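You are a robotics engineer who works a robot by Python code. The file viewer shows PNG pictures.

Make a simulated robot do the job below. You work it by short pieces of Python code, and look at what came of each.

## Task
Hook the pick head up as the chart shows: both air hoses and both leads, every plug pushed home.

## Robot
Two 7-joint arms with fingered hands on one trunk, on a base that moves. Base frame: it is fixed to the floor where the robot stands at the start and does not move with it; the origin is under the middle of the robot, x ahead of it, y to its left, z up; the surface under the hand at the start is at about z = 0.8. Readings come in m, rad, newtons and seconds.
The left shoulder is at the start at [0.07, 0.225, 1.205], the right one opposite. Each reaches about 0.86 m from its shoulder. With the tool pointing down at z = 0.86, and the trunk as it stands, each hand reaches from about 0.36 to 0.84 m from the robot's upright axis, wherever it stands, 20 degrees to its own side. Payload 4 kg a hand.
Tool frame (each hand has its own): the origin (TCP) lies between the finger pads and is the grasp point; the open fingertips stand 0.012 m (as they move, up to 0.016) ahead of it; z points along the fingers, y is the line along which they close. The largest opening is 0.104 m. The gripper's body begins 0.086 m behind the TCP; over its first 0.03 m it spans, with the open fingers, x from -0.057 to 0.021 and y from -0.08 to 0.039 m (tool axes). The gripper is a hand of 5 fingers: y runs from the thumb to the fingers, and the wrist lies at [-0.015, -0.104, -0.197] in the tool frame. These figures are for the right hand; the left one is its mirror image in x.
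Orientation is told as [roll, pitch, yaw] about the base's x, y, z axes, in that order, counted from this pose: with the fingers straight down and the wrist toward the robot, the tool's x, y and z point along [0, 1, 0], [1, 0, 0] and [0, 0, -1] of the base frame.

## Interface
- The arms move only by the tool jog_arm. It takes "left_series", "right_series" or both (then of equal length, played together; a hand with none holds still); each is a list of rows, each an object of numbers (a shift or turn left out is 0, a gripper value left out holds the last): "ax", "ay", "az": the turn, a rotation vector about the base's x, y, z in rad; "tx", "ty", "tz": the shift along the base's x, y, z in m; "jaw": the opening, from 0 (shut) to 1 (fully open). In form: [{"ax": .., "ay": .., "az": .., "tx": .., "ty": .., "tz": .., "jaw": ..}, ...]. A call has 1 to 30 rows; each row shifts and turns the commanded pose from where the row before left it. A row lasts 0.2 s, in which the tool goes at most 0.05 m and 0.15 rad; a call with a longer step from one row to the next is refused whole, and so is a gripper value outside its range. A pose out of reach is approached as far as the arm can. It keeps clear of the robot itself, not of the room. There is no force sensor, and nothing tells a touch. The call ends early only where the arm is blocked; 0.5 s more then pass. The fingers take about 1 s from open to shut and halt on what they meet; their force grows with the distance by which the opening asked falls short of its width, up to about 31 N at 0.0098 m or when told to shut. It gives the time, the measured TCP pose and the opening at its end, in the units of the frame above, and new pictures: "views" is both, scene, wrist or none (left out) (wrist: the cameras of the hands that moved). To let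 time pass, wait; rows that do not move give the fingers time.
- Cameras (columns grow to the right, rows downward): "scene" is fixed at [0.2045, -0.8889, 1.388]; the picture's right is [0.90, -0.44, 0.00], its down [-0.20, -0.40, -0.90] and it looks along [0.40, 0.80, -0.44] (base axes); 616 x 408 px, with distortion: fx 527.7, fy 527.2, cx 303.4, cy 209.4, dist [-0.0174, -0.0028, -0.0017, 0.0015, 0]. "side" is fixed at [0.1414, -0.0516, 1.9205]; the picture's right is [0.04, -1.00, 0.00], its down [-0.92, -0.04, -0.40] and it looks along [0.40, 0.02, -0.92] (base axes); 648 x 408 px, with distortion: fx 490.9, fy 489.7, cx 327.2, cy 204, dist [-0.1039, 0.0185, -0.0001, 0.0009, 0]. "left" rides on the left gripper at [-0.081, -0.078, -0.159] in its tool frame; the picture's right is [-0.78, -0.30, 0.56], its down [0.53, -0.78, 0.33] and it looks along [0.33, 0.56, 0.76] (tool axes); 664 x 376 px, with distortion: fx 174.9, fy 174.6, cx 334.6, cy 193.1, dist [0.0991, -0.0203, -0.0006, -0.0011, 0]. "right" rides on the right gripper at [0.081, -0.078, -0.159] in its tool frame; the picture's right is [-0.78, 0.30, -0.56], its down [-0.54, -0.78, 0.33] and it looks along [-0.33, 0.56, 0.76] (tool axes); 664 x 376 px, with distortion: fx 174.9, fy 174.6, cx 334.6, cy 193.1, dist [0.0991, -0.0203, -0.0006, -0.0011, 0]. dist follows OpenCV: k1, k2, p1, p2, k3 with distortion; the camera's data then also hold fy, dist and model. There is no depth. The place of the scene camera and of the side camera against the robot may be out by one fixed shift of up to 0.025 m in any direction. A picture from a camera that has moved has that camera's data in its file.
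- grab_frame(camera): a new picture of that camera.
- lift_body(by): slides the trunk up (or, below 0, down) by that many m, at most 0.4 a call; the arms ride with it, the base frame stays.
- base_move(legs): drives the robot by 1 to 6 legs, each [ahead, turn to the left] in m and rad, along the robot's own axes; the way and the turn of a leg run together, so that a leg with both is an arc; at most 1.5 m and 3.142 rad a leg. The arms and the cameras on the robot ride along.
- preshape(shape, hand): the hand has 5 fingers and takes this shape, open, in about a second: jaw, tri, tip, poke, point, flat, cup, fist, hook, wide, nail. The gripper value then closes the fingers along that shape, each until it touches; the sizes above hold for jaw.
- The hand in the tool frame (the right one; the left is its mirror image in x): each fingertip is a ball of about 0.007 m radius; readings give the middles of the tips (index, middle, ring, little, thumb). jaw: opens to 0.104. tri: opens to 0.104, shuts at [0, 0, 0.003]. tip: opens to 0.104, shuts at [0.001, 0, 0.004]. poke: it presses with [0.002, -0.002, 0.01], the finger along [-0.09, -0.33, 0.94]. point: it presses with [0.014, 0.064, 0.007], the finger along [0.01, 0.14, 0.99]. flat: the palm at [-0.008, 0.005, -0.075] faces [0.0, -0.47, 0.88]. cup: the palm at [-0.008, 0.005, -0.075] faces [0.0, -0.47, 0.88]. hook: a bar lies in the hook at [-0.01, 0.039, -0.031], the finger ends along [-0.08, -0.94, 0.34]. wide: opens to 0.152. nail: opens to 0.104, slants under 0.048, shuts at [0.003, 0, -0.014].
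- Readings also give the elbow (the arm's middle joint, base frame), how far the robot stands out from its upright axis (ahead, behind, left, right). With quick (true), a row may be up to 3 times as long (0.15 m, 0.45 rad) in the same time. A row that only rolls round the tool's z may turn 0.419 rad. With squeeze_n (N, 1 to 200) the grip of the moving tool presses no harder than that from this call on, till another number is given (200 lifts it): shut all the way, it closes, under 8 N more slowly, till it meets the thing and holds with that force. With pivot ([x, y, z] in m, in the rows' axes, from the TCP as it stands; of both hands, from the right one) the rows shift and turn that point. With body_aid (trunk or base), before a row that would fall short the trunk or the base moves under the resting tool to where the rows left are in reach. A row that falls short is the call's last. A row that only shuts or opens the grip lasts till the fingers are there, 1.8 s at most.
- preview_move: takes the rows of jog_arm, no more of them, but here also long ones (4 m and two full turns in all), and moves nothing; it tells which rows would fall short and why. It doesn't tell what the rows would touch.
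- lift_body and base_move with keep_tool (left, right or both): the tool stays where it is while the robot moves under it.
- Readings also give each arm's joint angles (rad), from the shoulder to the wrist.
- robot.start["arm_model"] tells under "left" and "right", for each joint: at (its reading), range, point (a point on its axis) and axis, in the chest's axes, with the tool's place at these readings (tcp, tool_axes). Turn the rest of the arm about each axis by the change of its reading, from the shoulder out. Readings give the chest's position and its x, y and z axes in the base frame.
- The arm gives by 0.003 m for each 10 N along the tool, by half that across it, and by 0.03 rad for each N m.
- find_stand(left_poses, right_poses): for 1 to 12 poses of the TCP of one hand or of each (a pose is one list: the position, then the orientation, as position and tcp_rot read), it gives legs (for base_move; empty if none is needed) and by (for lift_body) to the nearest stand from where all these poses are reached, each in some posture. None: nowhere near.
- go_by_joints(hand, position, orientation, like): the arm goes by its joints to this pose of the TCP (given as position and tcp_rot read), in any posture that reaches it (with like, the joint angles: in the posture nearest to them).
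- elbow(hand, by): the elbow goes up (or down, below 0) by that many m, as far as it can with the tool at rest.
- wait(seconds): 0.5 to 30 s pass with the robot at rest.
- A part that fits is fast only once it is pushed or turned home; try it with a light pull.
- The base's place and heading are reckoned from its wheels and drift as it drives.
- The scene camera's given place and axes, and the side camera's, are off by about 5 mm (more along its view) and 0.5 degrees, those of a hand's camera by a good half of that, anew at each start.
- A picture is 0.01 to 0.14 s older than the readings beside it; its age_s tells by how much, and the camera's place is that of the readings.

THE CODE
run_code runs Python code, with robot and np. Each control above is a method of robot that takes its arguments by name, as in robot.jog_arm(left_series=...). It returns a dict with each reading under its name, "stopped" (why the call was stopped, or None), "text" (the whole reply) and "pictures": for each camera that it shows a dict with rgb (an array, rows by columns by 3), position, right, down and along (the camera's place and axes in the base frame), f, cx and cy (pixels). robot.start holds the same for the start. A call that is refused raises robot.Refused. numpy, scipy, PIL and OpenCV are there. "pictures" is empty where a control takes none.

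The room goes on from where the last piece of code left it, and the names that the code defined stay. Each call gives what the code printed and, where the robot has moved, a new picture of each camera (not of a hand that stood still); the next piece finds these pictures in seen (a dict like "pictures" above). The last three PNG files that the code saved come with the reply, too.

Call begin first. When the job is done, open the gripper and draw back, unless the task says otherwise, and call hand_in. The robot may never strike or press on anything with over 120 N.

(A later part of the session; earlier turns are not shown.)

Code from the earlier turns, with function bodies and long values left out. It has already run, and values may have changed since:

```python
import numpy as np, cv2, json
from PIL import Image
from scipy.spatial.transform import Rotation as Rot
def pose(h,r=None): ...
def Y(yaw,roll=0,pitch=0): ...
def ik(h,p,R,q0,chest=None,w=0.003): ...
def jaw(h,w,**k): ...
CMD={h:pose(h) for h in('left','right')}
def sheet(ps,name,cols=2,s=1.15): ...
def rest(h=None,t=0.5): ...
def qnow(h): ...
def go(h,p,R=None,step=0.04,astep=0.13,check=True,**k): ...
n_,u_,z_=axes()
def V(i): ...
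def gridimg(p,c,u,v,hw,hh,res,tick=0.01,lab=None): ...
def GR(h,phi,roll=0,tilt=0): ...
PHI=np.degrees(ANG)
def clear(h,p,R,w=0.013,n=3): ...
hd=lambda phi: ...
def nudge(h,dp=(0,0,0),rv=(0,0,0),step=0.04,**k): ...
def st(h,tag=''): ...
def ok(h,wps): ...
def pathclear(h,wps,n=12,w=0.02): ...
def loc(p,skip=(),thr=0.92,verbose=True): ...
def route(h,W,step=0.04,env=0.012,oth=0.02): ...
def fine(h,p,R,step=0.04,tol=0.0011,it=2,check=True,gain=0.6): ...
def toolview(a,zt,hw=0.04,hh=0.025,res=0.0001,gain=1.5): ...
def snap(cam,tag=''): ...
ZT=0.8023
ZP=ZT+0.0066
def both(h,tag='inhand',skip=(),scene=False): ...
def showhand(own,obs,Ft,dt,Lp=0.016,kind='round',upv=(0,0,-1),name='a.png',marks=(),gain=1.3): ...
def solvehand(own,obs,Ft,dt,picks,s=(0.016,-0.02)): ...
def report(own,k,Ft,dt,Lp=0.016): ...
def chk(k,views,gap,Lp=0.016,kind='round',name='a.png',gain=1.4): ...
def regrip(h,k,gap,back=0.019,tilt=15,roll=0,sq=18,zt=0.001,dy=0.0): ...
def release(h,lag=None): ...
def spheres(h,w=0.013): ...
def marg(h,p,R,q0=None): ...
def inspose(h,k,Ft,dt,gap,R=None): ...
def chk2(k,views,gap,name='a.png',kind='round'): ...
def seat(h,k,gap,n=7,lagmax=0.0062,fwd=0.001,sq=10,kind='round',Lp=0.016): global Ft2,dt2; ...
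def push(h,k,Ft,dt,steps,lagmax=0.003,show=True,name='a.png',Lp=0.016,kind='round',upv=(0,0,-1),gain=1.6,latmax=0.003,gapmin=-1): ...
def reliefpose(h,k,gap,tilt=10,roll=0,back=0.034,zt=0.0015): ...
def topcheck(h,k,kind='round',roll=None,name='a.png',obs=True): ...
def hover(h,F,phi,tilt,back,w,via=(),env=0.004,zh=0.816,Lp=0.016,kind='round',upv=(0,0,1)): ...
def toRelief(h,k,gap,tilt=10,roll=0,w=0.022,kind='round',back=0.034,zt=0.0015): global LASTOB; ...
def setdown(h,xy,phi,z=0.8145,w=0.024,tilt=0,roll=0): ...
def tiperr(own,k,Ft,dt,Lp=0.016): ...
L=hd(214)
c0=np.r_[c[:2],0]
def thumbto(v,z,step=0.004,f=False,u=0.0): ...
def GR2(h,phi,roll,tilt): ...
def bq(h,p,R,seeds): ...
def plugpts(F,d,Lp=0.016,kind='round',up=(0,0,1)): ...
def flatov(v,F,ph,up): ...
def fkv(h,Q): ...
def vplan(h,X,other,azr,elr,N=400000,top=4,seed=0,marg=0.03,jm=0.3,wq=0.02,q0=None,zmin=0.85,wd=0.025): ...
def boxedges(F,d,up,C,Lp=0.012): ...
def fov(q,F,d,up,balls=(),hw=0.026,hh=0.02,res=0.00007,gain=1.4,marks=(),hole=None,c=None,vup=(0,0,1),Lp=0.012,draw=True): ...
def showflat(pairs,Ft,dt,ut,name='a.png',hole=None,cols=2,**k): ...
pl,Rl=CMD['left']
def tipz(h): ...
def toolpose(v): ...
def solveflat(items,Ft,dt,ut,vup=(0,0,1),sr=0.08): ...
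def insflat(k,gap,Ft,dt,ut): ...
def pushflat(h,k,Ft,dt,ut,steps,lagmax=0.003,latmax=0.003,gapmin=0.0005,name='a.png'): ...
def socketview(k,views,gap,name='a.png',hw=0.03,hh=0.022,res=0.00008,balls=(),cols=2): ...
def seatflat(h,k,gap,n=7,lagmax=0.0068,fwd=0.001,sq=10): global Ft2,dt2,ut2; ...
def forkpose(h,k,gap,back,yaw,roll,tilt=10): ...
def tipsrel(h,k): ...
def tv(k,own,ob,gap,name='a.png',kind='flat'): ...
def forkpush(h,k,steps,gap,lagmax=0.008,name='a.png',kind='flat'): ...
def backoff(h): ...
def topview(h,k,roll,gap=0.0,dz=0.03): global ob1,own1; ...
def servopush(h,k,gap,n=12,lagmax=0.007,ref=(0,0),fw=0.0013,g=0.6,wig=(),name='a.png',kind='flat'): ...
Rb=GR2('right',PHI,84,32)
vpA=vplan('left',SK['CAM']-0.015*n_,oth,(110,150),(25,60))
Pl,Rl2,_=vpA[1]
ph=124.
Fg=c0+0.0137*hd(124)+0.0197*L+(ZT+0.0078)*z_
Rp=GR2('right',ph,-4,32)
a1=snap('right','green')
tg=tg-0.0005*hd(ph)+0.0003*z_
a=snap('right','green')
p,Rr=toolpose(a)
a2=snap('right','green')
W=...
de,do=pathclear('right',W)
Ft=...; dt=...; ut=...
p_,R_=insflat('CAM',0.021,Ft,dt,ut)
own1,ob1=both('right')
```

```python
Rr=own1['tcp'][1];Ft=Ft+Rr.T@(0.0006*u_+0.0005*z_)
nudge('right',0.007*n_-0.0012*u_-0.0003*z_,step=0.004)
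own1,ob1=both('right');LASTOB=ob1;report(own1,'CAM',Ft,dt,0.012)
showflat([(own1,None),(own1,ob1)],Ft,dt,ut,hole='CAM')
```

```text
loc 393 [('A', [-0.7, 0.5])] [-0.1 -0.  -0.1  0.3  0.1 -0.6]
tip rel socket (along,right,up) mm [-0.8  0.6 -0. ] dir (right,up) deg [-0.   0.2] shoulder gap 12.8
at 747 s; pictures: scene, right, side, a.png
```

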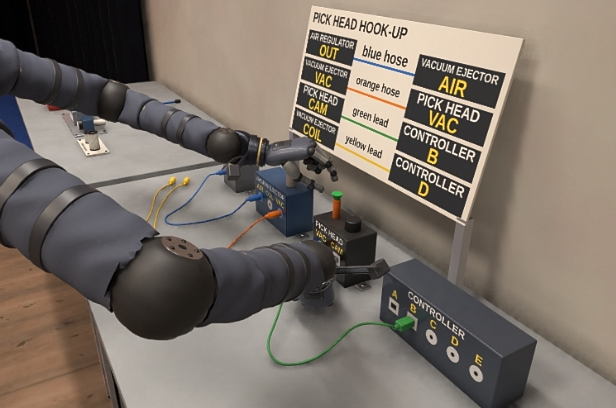

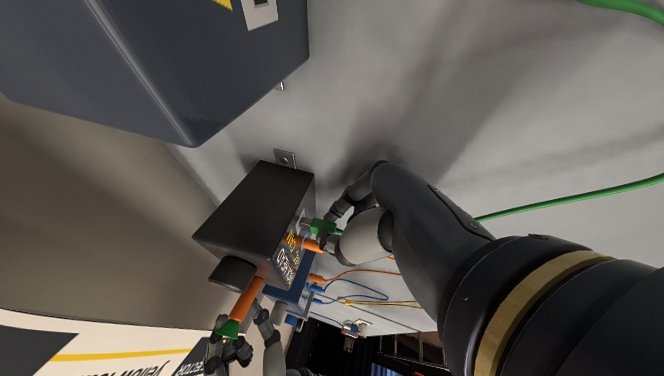

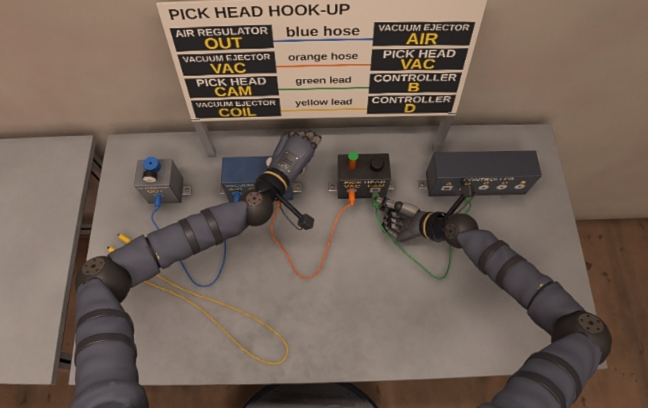

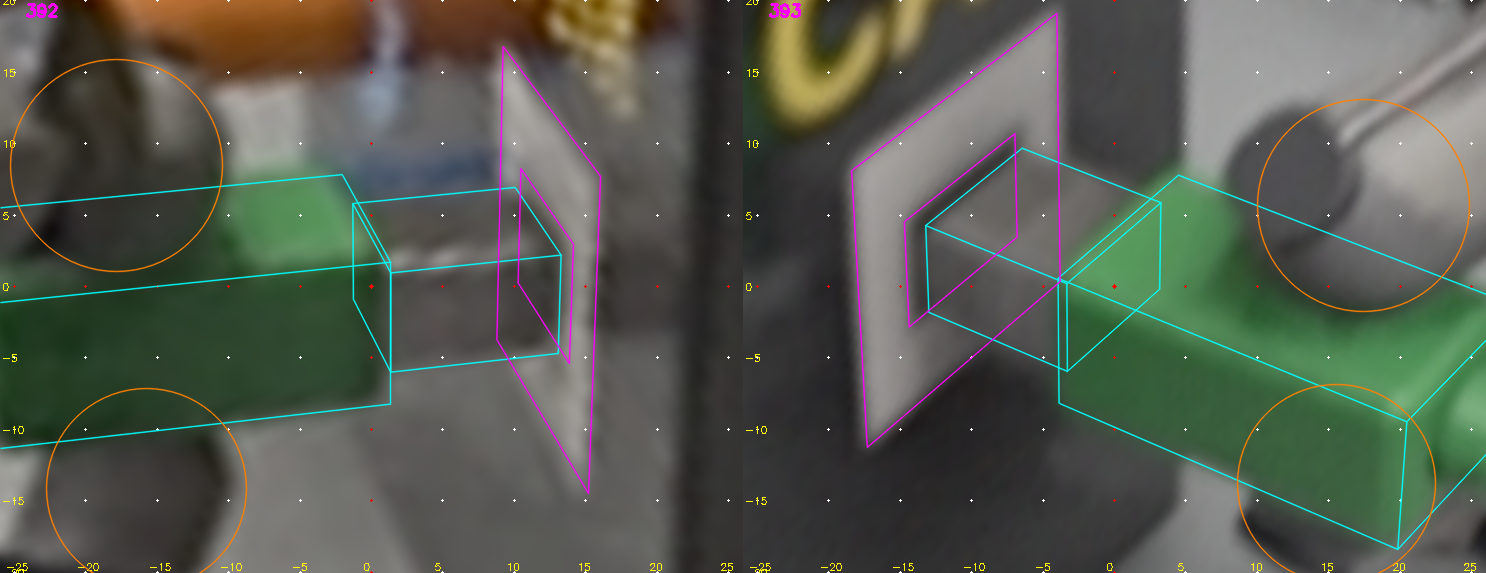

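```python
pushflat('right','CAM',Ft,dt,ut,[0.002*n_-0.0005*u_]+[0.002*n_-0.0002*u_]*5,lagmax=0.003)
```

```text
gap 10.1 right 1.4 up 0.1 lag -1.9 rot [ 2. -3. -2.] w 0.0063 [[0.9, 10.4, 4.8], [0.4, -14.1, 2.6]]
gap 10.2 right 0.1 up -0.8 lag 0.2 rot [ 2. -3.  0.] w 0.0063 [[0.9, 10.4, 4.8], [0.4, -14.1, 2.6]]
gap 9.0 right -1.0 up 0.7 lag 1.0 rot [ 1. -3.  0.] w 0.0061 [[0.9, 10.4, 4.8], [0.4, -14.1, 2.6]]
gap 8.5 right -0.6 up -0.2 lag 2.5 rot [ 4. -2.  1.] w 0.0092 [[1.3, 9.0, 4.1], [0.4, -14.1, 2.6]]
gap 4.9 right 0.4 up -2.8 lag 0.9 rot [ 3. -1.  0.] w 0.0094 [[1.3, 9.0, 4.1], [-1.0, -13.3, 2.1]]
gap 4.8 right 0.0 up -0.7 lag 2.8 rot [ 3. -0.  0.] w 0.0094 [[1.9, 10.2, 4.0], [0.0, -13.0, 2.6]]
at 751 s; pictures: scene, right, side, a.png
```

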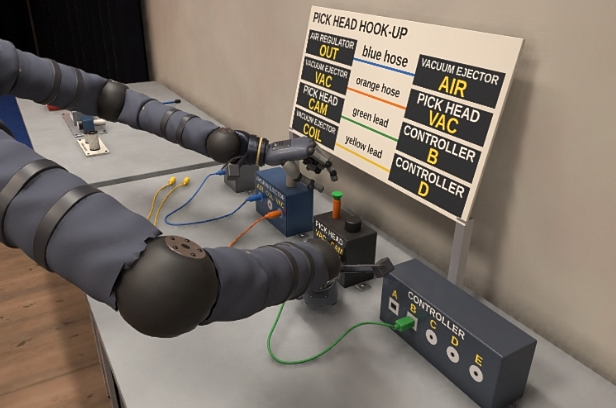

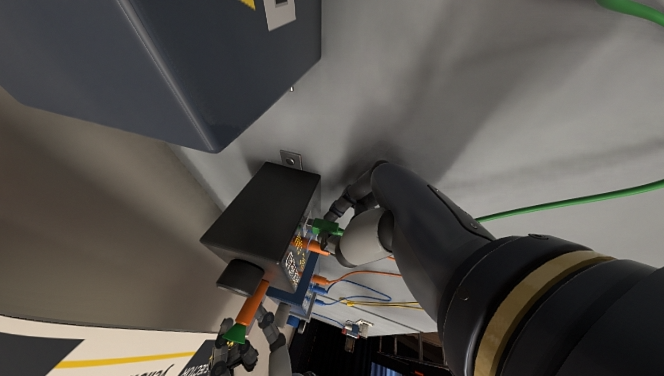

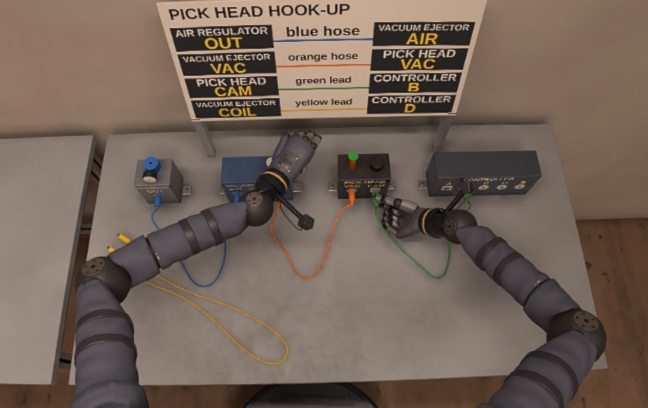

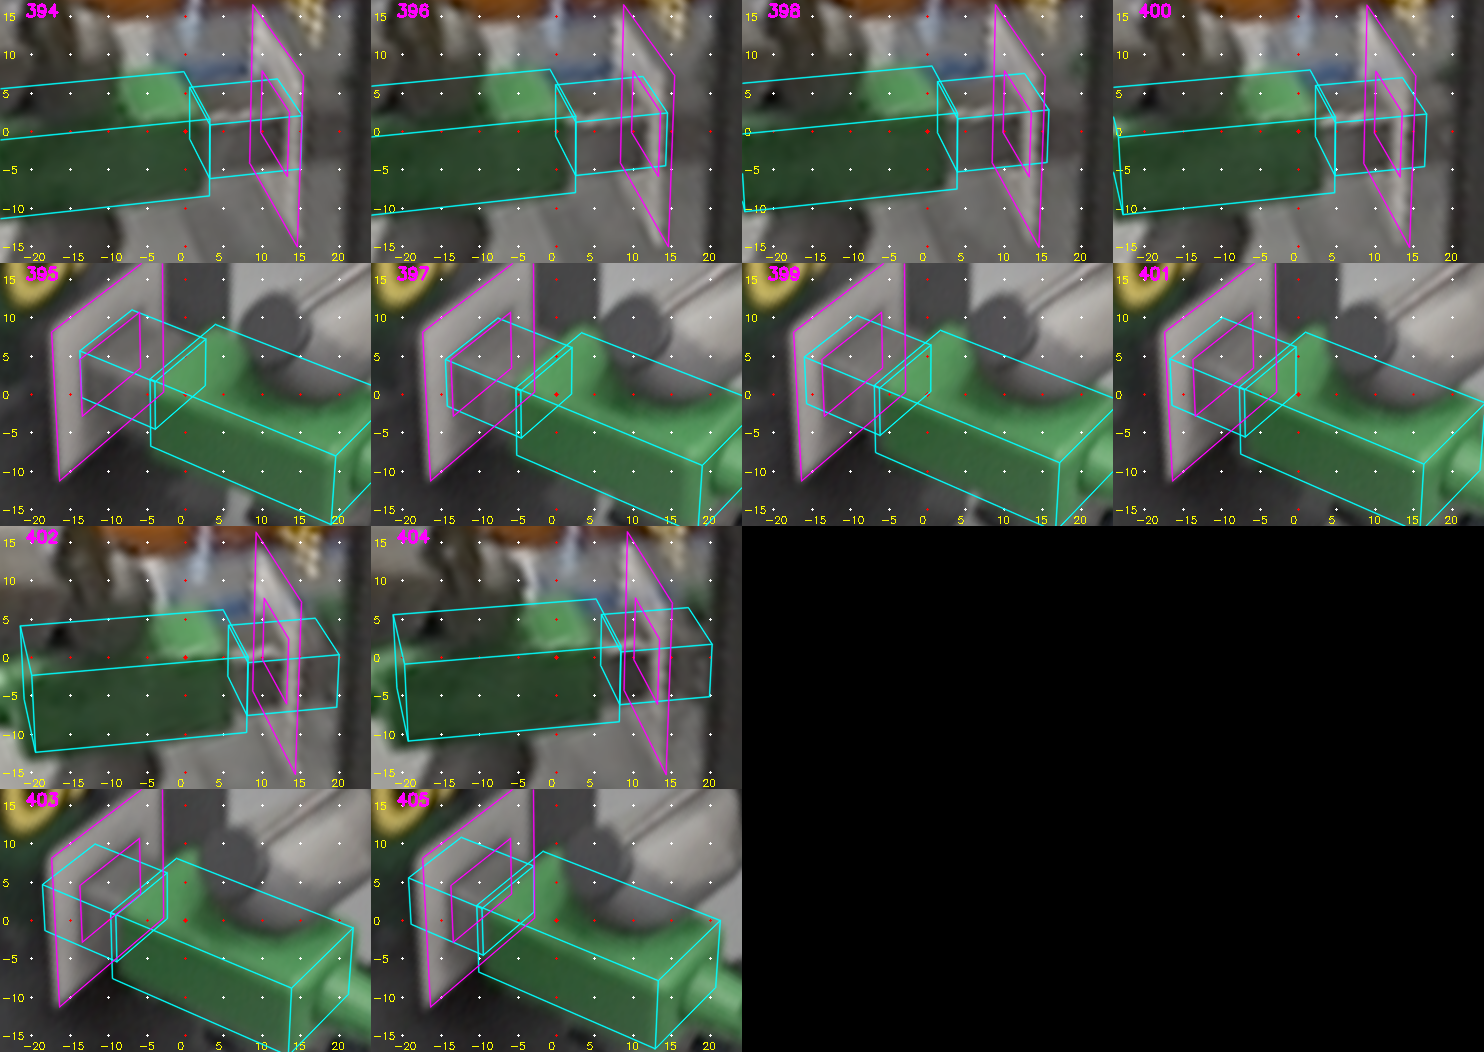

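```python
jaw('right',0,squeeze_n=9)
pushflat('right','CAM',Ft,dt,ut,[0.0015*n_+0.0006*z_,0.0015*n_+0.0003*z_,0.0015*n_],lagmax=0.0048,gapmin=-0.002)
```

```text
gap 3.5 right -1.6 up -0.4 lag 3.0 rot [1. 0. 3.] w 0.0076 [[1.3, 8.6, 3.6], [0.2, -12.8, 2.7]]
gap 3.5 right -0.5 up -0.1 lag 4.5 rot [1. 1. 3.] w 0.0077 [[1.3, 8.6, 3.6], [0.2, -12.8, 2.7]]
gap 3.0 right -0.4 up -0.4 lag 5.5 rot [-1.  1.  2.] w 0.0077 [[1.3, 8.6, 3.6], [0.2, -12.8, 2.7]]
lag stop
at 753 s; pictures: scene, side, a.png
```

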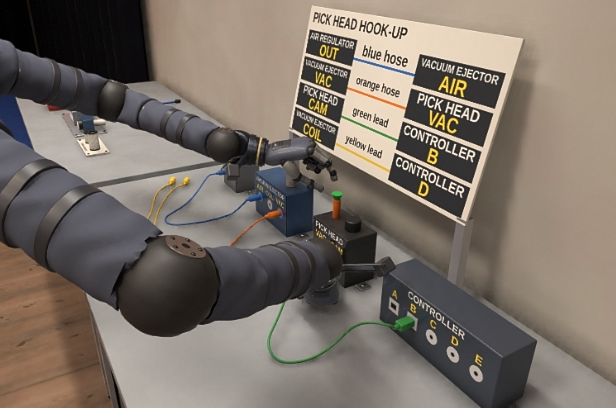

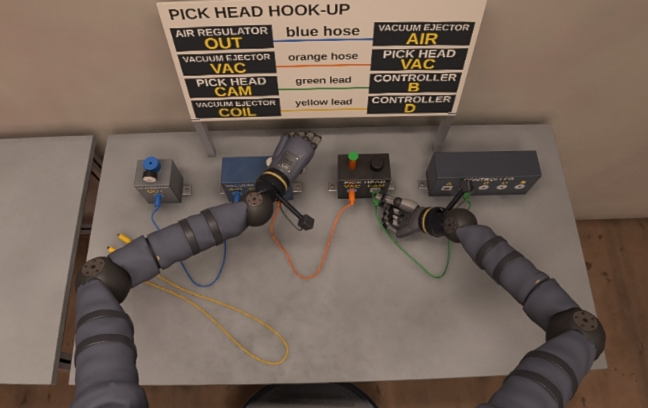

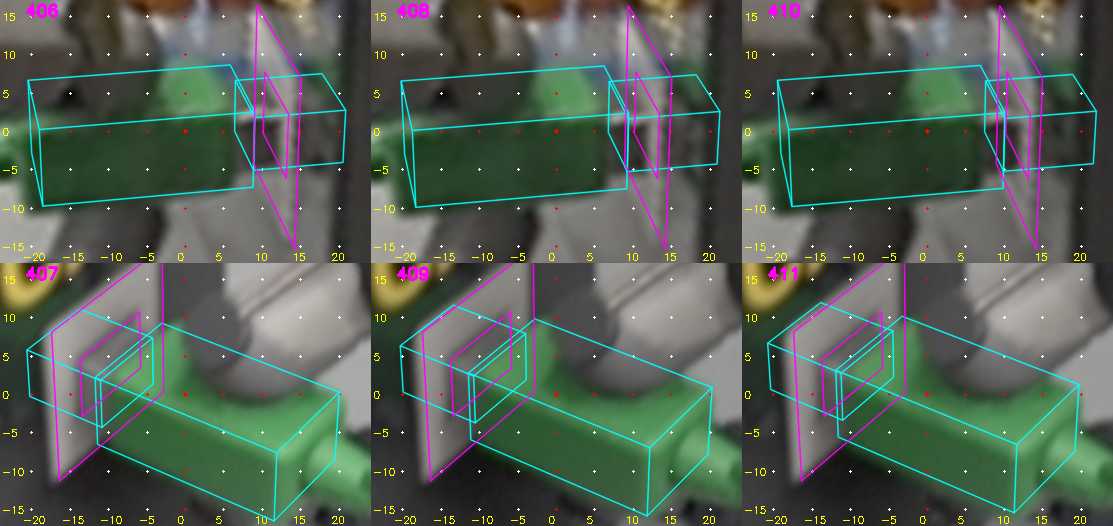

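```python
p,R=pose('right');e=CMD['right'][0]-p
nudge('right',-(e@n_+0.0005)*n_,step=0.004);jaw('right',0.026,squeeze_n=200)
p,R=CMD['right']
nudge('right',-0.003*n_,step=0.003);nudge('right',-0.026*R[:,2]+0.002*z_,step=0.008)
tg,Rr=forkpose('right','CAM',0.0058,0.039,-11,9);tg=tg+0.0008*u_
p,R=CMD['right']
W=[(p+0.025*z_-0.005*n_,R),(tg+0.035*z_+0.015*u_-0.004*n_,GR2('right',PHI,50,20)),(tg+0.028*z_,Rr)]
route('right',W,step=0.02,env=0.003);print(qnow('right'))
jaw('right',0.022)
fine('right',tg,Rr,step=0.008)
own1,ob1=both('right');LASTOB=ob1;st('right');print(tipsrel('right','CAM'))
tv('CAM',own1,ob1,0.0058)
```

```text
route right 0.011 0.067 ok
right at [ 0.5982 -0.1717  0.8779] [  17.6   85.6 -101.6] err mm [-0.5 -0.8 -0.6] mrad [ 2. -3. -1.] elb [0.248, -0.4837, 1.1079] w 0.024
right at [ 0.5941 -0.1631  0.8857] [ 19.8  50.2 -86. ] err mm [-0.1 -0.5 -2.1] mrad [4. 2. 4.] elb [0.3089, -0.451, 1.1749] w 0.024
right at [ 0.5982 -0.1486  0.88  ] [ 10.    9.2 -95.3] err mm [ 1.  -1.3 -0.8] mrad [6. 1. 3.] elb [0.3919, -0.3078, 1.1975] w 0.024
[ 1.573  0.311 -1.96   1.354  1.325 -1.587  2.826]
right fine [ 0.5982 -0.1475  0.8537] err [ 1.  -0.2  0.9] [-7. -4.  1.] elb [0.3915, -0.3026, 1.1807]
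loc 413 [] [0. 0. 0. 0. 0. 0.]
 right w 0.0237 tips [[0.3, 17.6, 4.2], [-8.8, -3.7, -47.0], [-0.2, -18.7, 3.2]] tcp [ 0.5986 -0.1476  0.8534] [ 10.4   8.5 -95.4]
[[-45.8, 19.1, -3.2], [-40.7, -16.3, 3.0]]
at 765 s; pictures: scene, right, side, a.png
```

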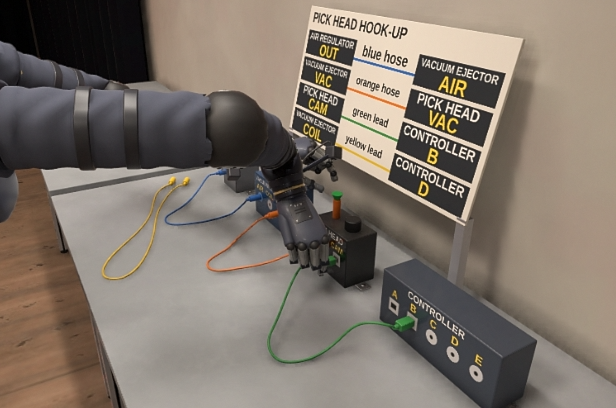

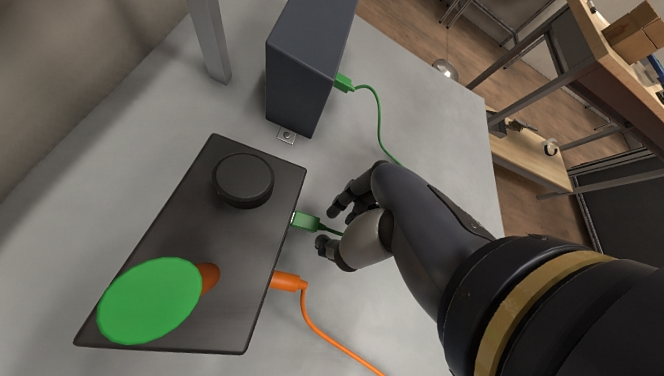

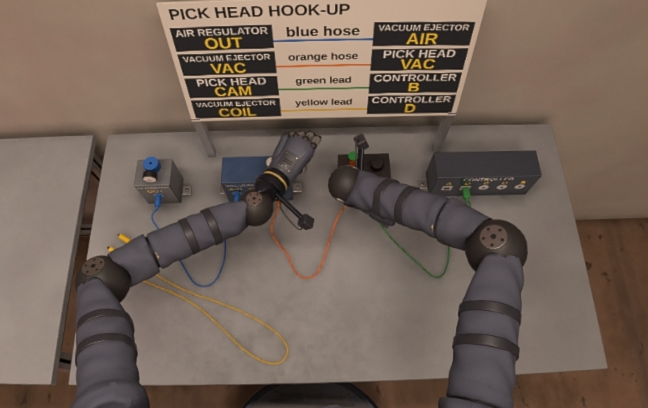

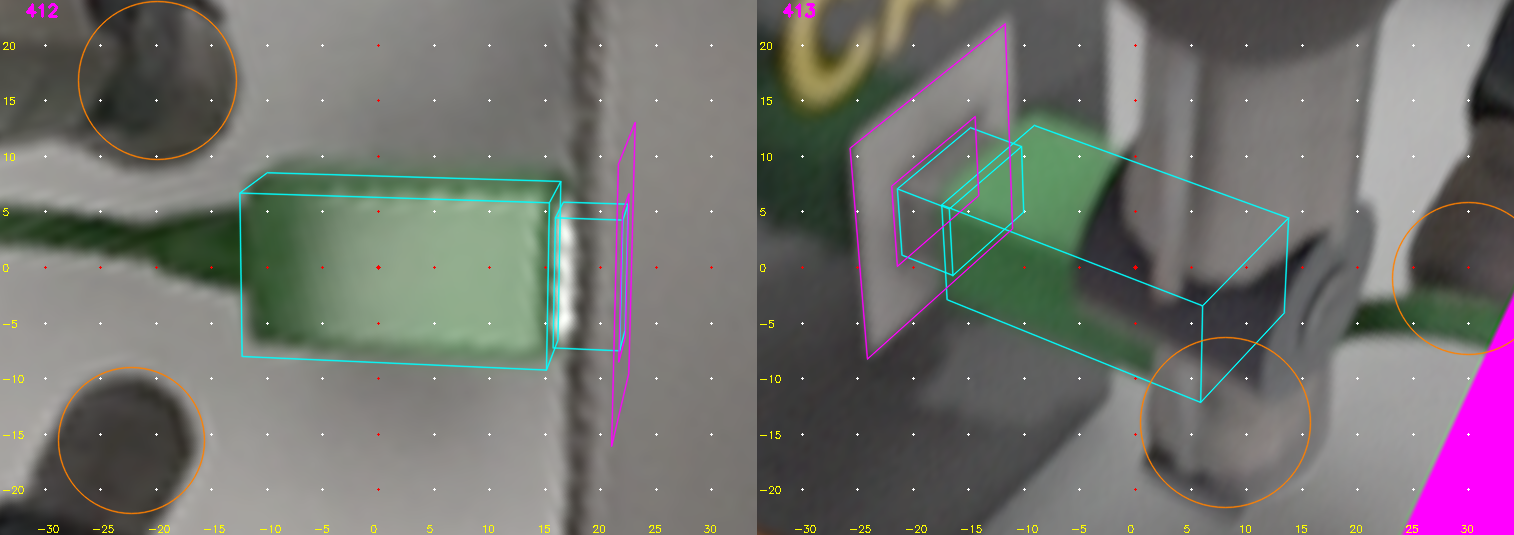

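```python
nudge('right',-0.0015*u_)
jaw('right',0.003,squeeze_n=200)
servopush('right','CAM',0.0,n=28,lagmax=0.0068,ref=(-0.0005,0),wig=[(-1,0),(-1,0),(0,1.2),(0,1.2),(0,-1.2),(0,-1.2),(0,0)])
```

```text
415 idx -45.3 th -41.6 mid r -0.6 z 0.6 | lag 0.9 r 0.2 u -0.1 spread 15.5
416 idx -43.6 th -42.9 mid r -1.1 z -0.5 | lag 1.9 r 0.2 u 0.4 spread 15.4
417 idx -42.7 th -41.8 mid r -0.3 z 0.3 | lag 1.8 r 0.3 u 0.1 spread 17.1
418 idx -43.2 th -42.3 mid r -0.3 z -0.2 | lag 3.6 r 0.3 u 0.5 spread 17.1
419 idx -40.9 th -43.0 mid r -0.0 z -0.1 | lag 2.6 r -0.1 u -0.4 spread 16.8
420 idx -39.3 th -40.6 mid r -1.4 z -0.0 | lag 2.3 r 0.7 u -0.1 spread 17.3
421 idx -38.3 th -38.7 mid r -1.8 z -0.8 | lag 2.0 r 1.6 u 0.1 spread 18.3
422 idx -38.4 th -38.8 mid r -0.9 z 0.6 | lag 3.4 r 1.5 u -0.8 spread 18.3
423 idx -36.7 th -37.1 mid r -0.6 z 0.3 | lag 3.0 r 1.5 u -0.9 spread 18.3
424 idx -36.7 th -37.1 mid r -0.3 z 0.3 | lag 4.3 r 1.2 u -1.1 spread 18.3
425 idx -36.4 th -38.5 mid r -0.4 z -0.2 | lag 5.3 r 0.5 u -1.0 spread 19.6
426 idx -35.6 th -37.2 mid r 0.5 z -0.4 | lag 5.9 r 1.0 u -1.0 spread 19.7
427 idx -33.4 th -35.1 mid r 0.3 z -0.7 | lag 5.0 r 0.6 u -0.5 spread 19.7
428 idx -32.5 th -34.1 mid r -0.3 z 1.4 | lag 5.4 r 0.7 u -2.1 spread 19.7
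429 idx -30.9 th -32.5 mid r -0.1 z -0.1 | lag 5.1 r 0.4 u -1.5 spread 19.7
430 idx -30.1 th -32.2 mid r 0.6 z -0.4 | lag 6.0 r 0.1 u -1.3 spread 20.9
431 idx -30.9 th -32.9 mid r -0.6 z -0.8 | lag 8.1 r 0.6 u -0.7 spread 20.9
432 idx -30.9 th -32.9 mid r -0.7 z -0.8 | lag 8.1 r 0.1 u -0.2 spread 20.9
433 idx -30.8 th -32.8 mid r -1.0 z -0.6 | lag 8.0 r -0.1 u 0.1 spread 20.9
434 idx -30.7 th -32.7 mid r -1.0 z -0.5 | lag 7.9 r 0.2 u 1.1 spread 20.9
435 idx -30.6 th -32.6 mid r -0.4 z 0.5 | lag 7.8 r -0.0 u 1.1 spread 20.9
436 idx -31.8 th -32.5 mid r -0.2 z 0.4 | lag 7.7 r 0.1 u 0.1 spread 21.7
437 idx -31.7 th -32.4 mid r -0.2 z 0.3 | lag 7.6 r -0.0 u -0.7 spread 21.7
438 idx -31.7 th -32.4 mid r -0.2 z 0.3 | lag 7.6 r -0.2 u -0.9 spread 21.7
at 780 s; pictures: scene, right, side, a.png
```

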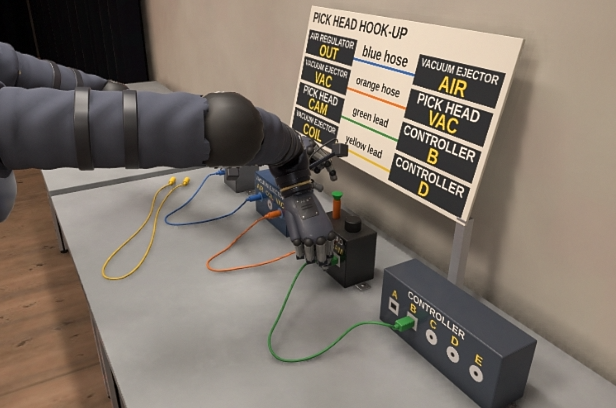

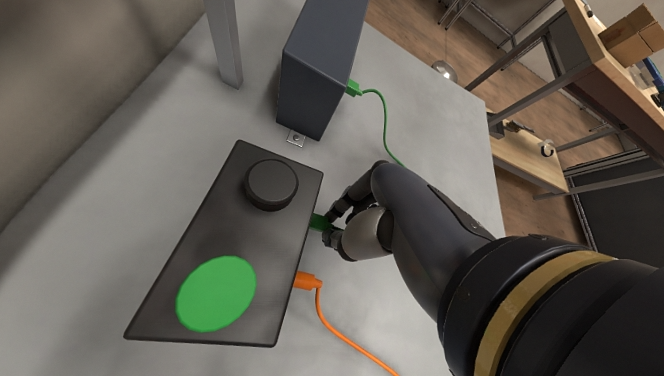

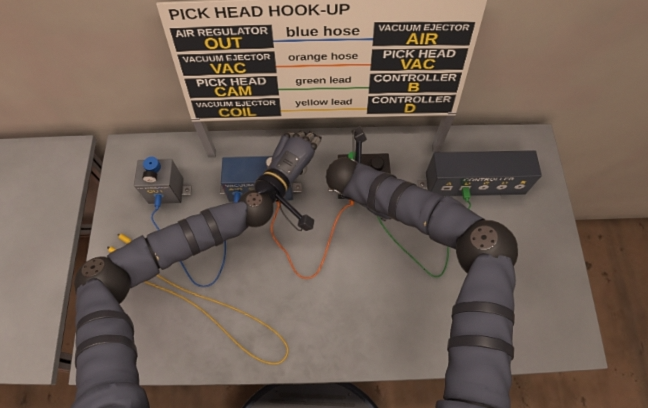

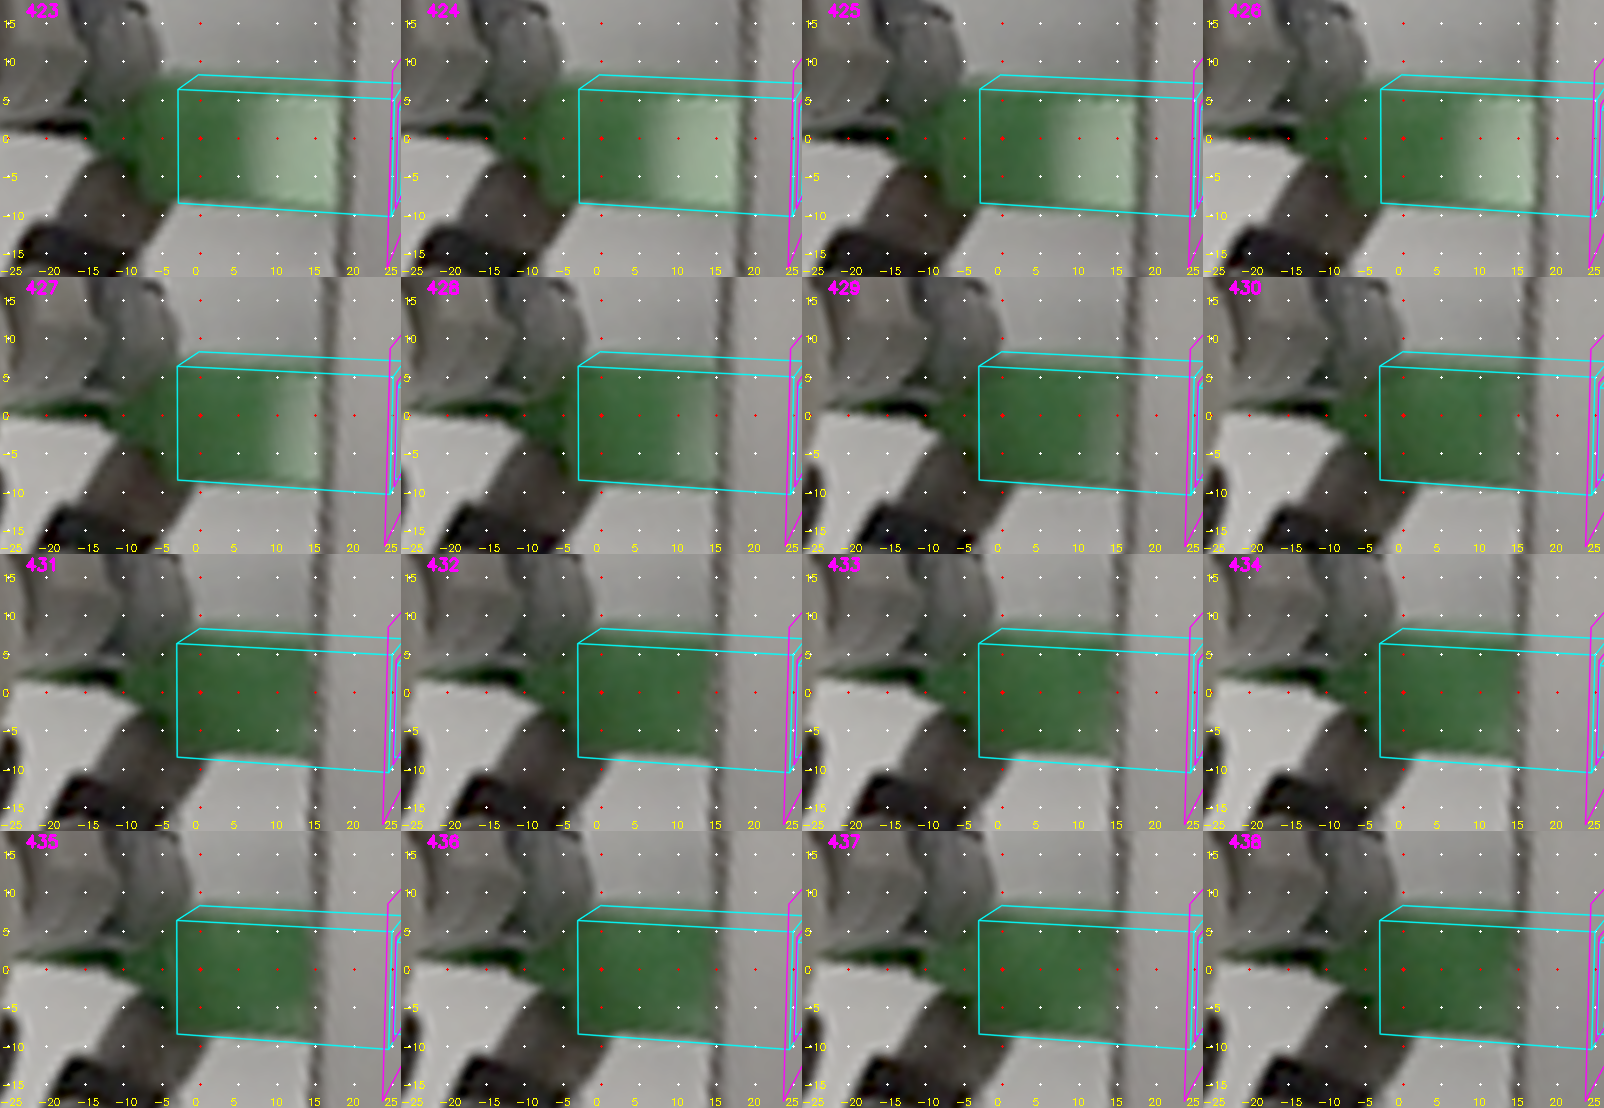

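```python
backoff('right');topview('right','CAM',20)
```

```text
route right 0.024 0.065 ok
right at [ 0.5548 -0.1502  0.8804] [  0.2  19.8 -86.1] err mm [-2.4 -2.1  0.4] mrad [-4. -4. -1.] elb [0.3717, -0.3617, 1.1975] w 0.0244
loc 440 [('A', [1.2, -0.6])] [ 0.2  0.1  0.  -0.1 -0.2  0.9]
loc 439 [] [0. 0. 0. 0. 0. 0.]
at 784 s; pictures: scene, right, side, a.png
```

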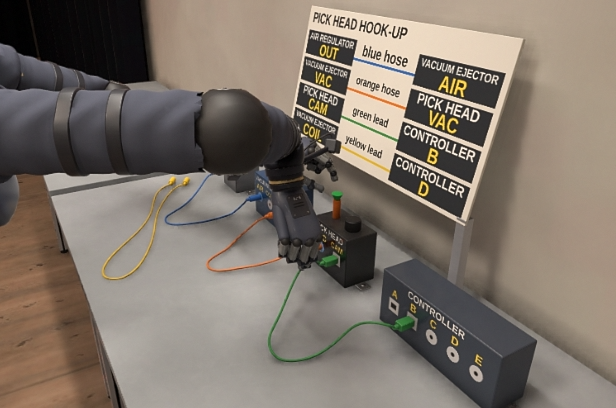

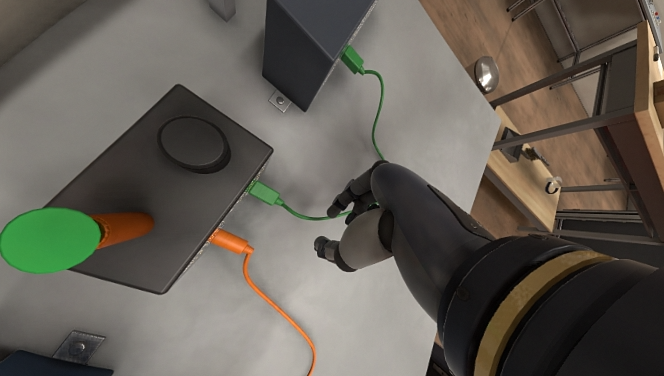

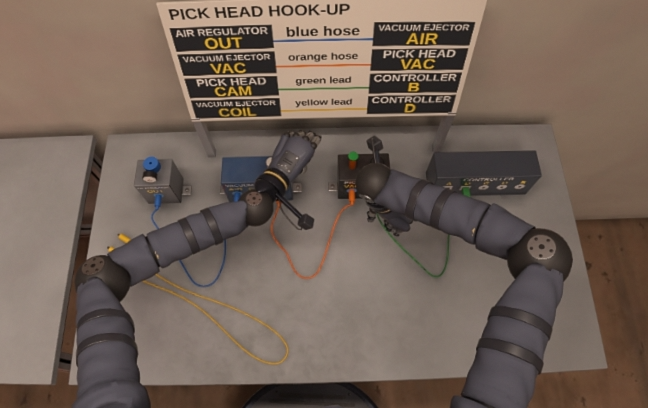

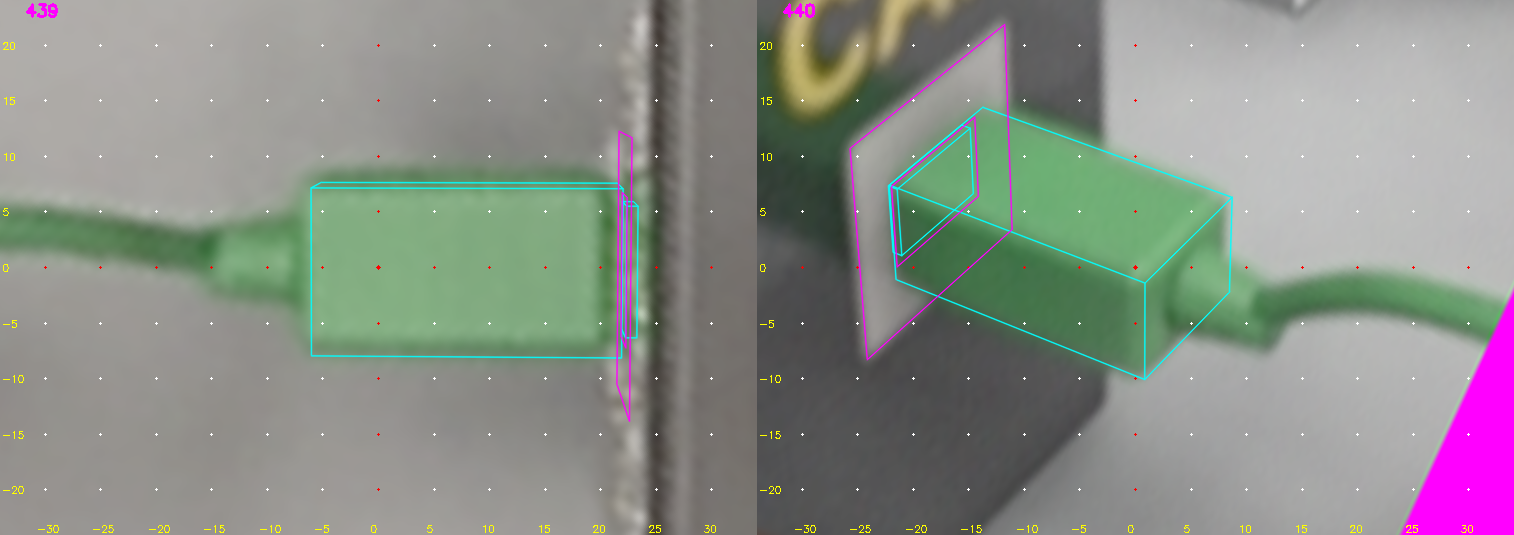

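```python
route('right',[([0.52,-0.20,0.94],GR2('right',20,20,10)),([0.48,-0.33,0.98],GR2('right',70,10,15))],env=0.01)
Y1=np.array([0.516,0.467,ZP]);Y2=np.array([0.482,0.486,ZP])
def RV(phi,tilt=0): return GR('right',phi,0,tilt)   # left hand, plug held pointing the other way
cY=Y1-0.015*hd(62)
W=[([0.64,0.05,1.01],Rl2),([0.54,0.25,1.0],Y(-28,0,-20)),([cY[0],cY[1],0.93],RV(62)),([cY[0],cY[1],0.85],RV(62))]
print(pathclear('left',W),ok('left',W+[([cY[0],cY[1],0.808],RV(62))]))
for P_,ph_ in[((0.40,-0.10),30),((0.47,0.14),4),((0.47,0.14),15)]:
    q,e=ik('left',np.array([*P_,0.812]),RV(ph_),qnow('left'));print(P_,ph_,q.round(2),e)
route('left',W);print(qnow('left'))
rest();a=snap('left','yellow');loc(a)
cy=np.r_[(Y1+Y2)[:2]/2,ZP]
sheet([gridimg(V(a['id']),cy,hd(62),hd(152),0.06,0.045,0.00012,0.005)],'a.png',1,1)
```

```text
route right 0.061 0.1 ok
right at [ 0.5168 -0.2031  0.9372] [  9.9  19.7 -70.1] err mm [-3.2 -3.1 -2.8] mrad [-6.  1. -1.] elb [0.3086, -0.4498, 1.2322] w 0.0244
right at [ 0.4799 -0.33    0.9787] [ 14.8   9.6 -20.2] err mm [-0.1  0.  -1.3] mrad [-5. -5. -3.] elb [0.1412, -0.5463, 1.2152] w 0.0244
(np.float64(0.037), np.float64(0.297)) ok
(0.4, -0.1) 30 [ 1.33  0.25 -1.94  1.85  0.65 -0.79  0.97] 8.498040887926874e-05
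(0.47, 0.14) 4 [ 1.74  0.64 -2.47  1.71 -0.48  0.35  1.7 ] 6.322288641478681e-05
(0.47, 0.14) 15 [ 0.9   0.88 -1.3   1.79  1.45 -0.84 -0.58] 0.00024848745337157426
route left 0.037 0.297 ok
left at [0.6418 0.0509 1.008 ] [ 10.3 -42.5 -35.5] err mm [ 1.8  0.9 -2. ] mrad [7. 0. 6.] elb [0.3134, 0.4287, 1.113] w 0.0217
left at [0.5414 0.2512 0.996 ] [  0.2 -19.9 -28.2] err mm [ 1.4  1.2 -4. ] mrad [ 3. -0. -2.] elb [0.1692, 0.5396, 1.2049] w 0.0217
left at [0.5118 0.4577 0.9282] [  0.2  -0.1 -28.1] err mm [ 2.8  3.9 -1.8] mrad [ 2. -3. -2.] elb [0.1251, 0.5517, 1.1993] w 0.0217
left at [0.5127 0.4553 0.8481] [  0.3   0.  -28.1] err mm [ 3.7  1.5 -1.9] mrad [ 4. -2. -1.] elb [0.1493, 0.5461, 1.1862] w 0.0217
[ 1.459  1.377 -1.927  1.545  1.944 -0.513 -0.599]
loc 441 [] [0. 0. 0. 0. 0. 0.]
at 794 s; pictures: scene, right, left, side, a.png
```

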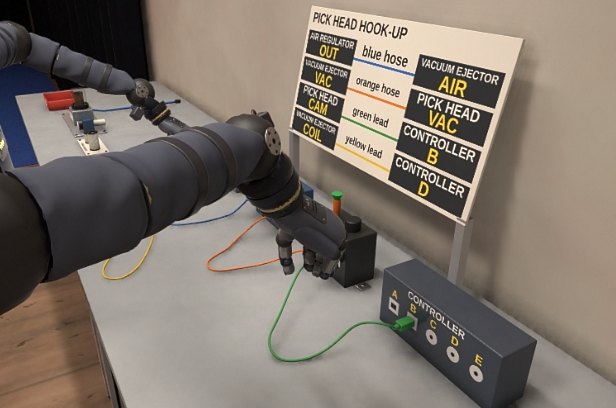

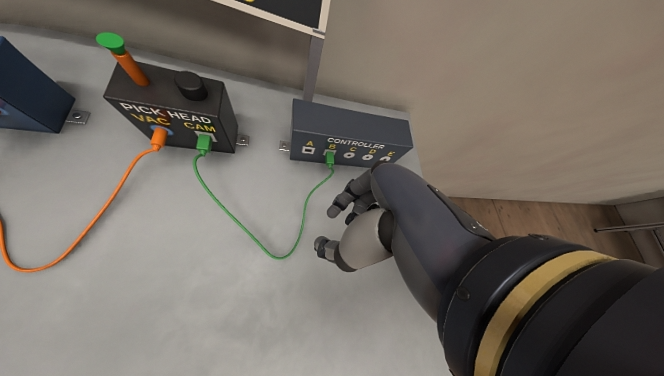

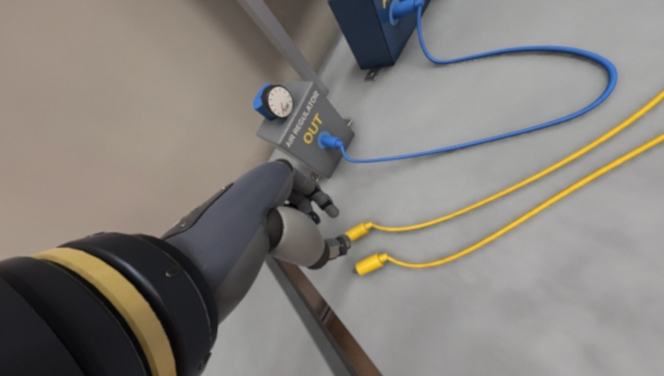

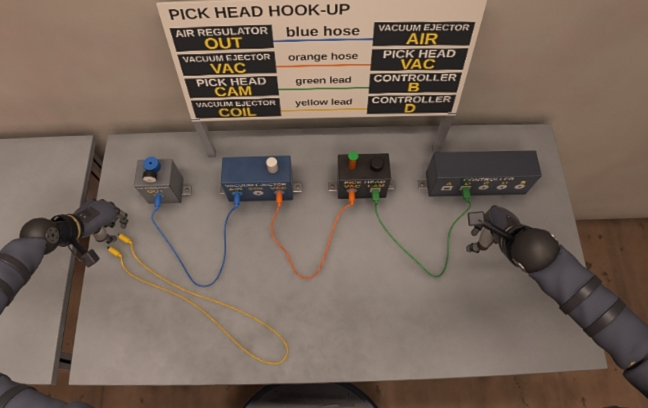

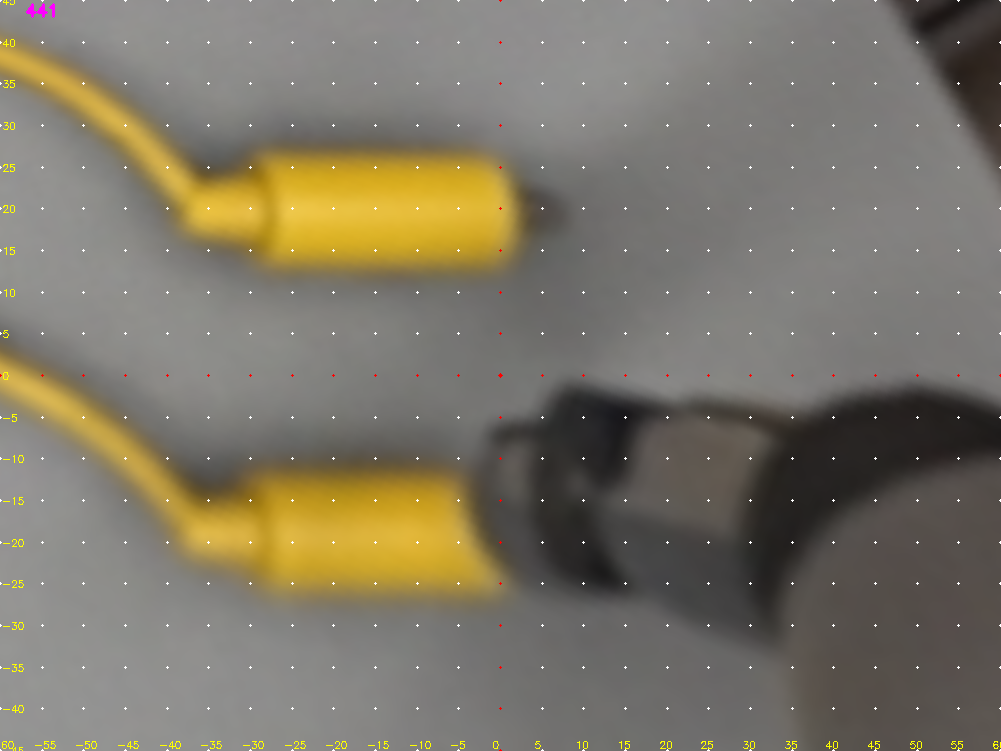

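```python
F1=cy-0.0192*hd(152);Rv=RV(62.5);tg=F1-0.016*hd(62.5)+0.0006*hd(152)*-1
jaw('left',0.025,squeeze_n=200)
fine('left',[tg[0],tg[1],0.832],Rv,step=0.01);fine('left',[tg[0],tg[1],0.816],Rv,step=0.006)
rest();a=snap('left','yellow');st('left')
Image.fromarray(toolview(a,(a['tcp'][0][2]-ZP),0.045,0.03)).save('a.png')
```

```text
left fine [0.5102 0.4531 0.8308] err [ 1.1  0.1 -1.2] [-3. -1. -1.] elb [0.1559, 0.544, 1.1827]
left fine [0.5089 0.4515 0.8157] err [-0.2 -1.5 -0.3] [ 7. -4.  6.] elb [0.1588, 0.5413, 1.1776]
 left w 0.0242 tips [[0.3, 18.8, 3.5], [9.0, -3.6, -46.7], [0.1, -21.0, 2.6]] tcp [0.509  0.4515 0.8159] [  0.5   0.  -27.2]
at 799 s; pictures: scene, left, side, a.png
```

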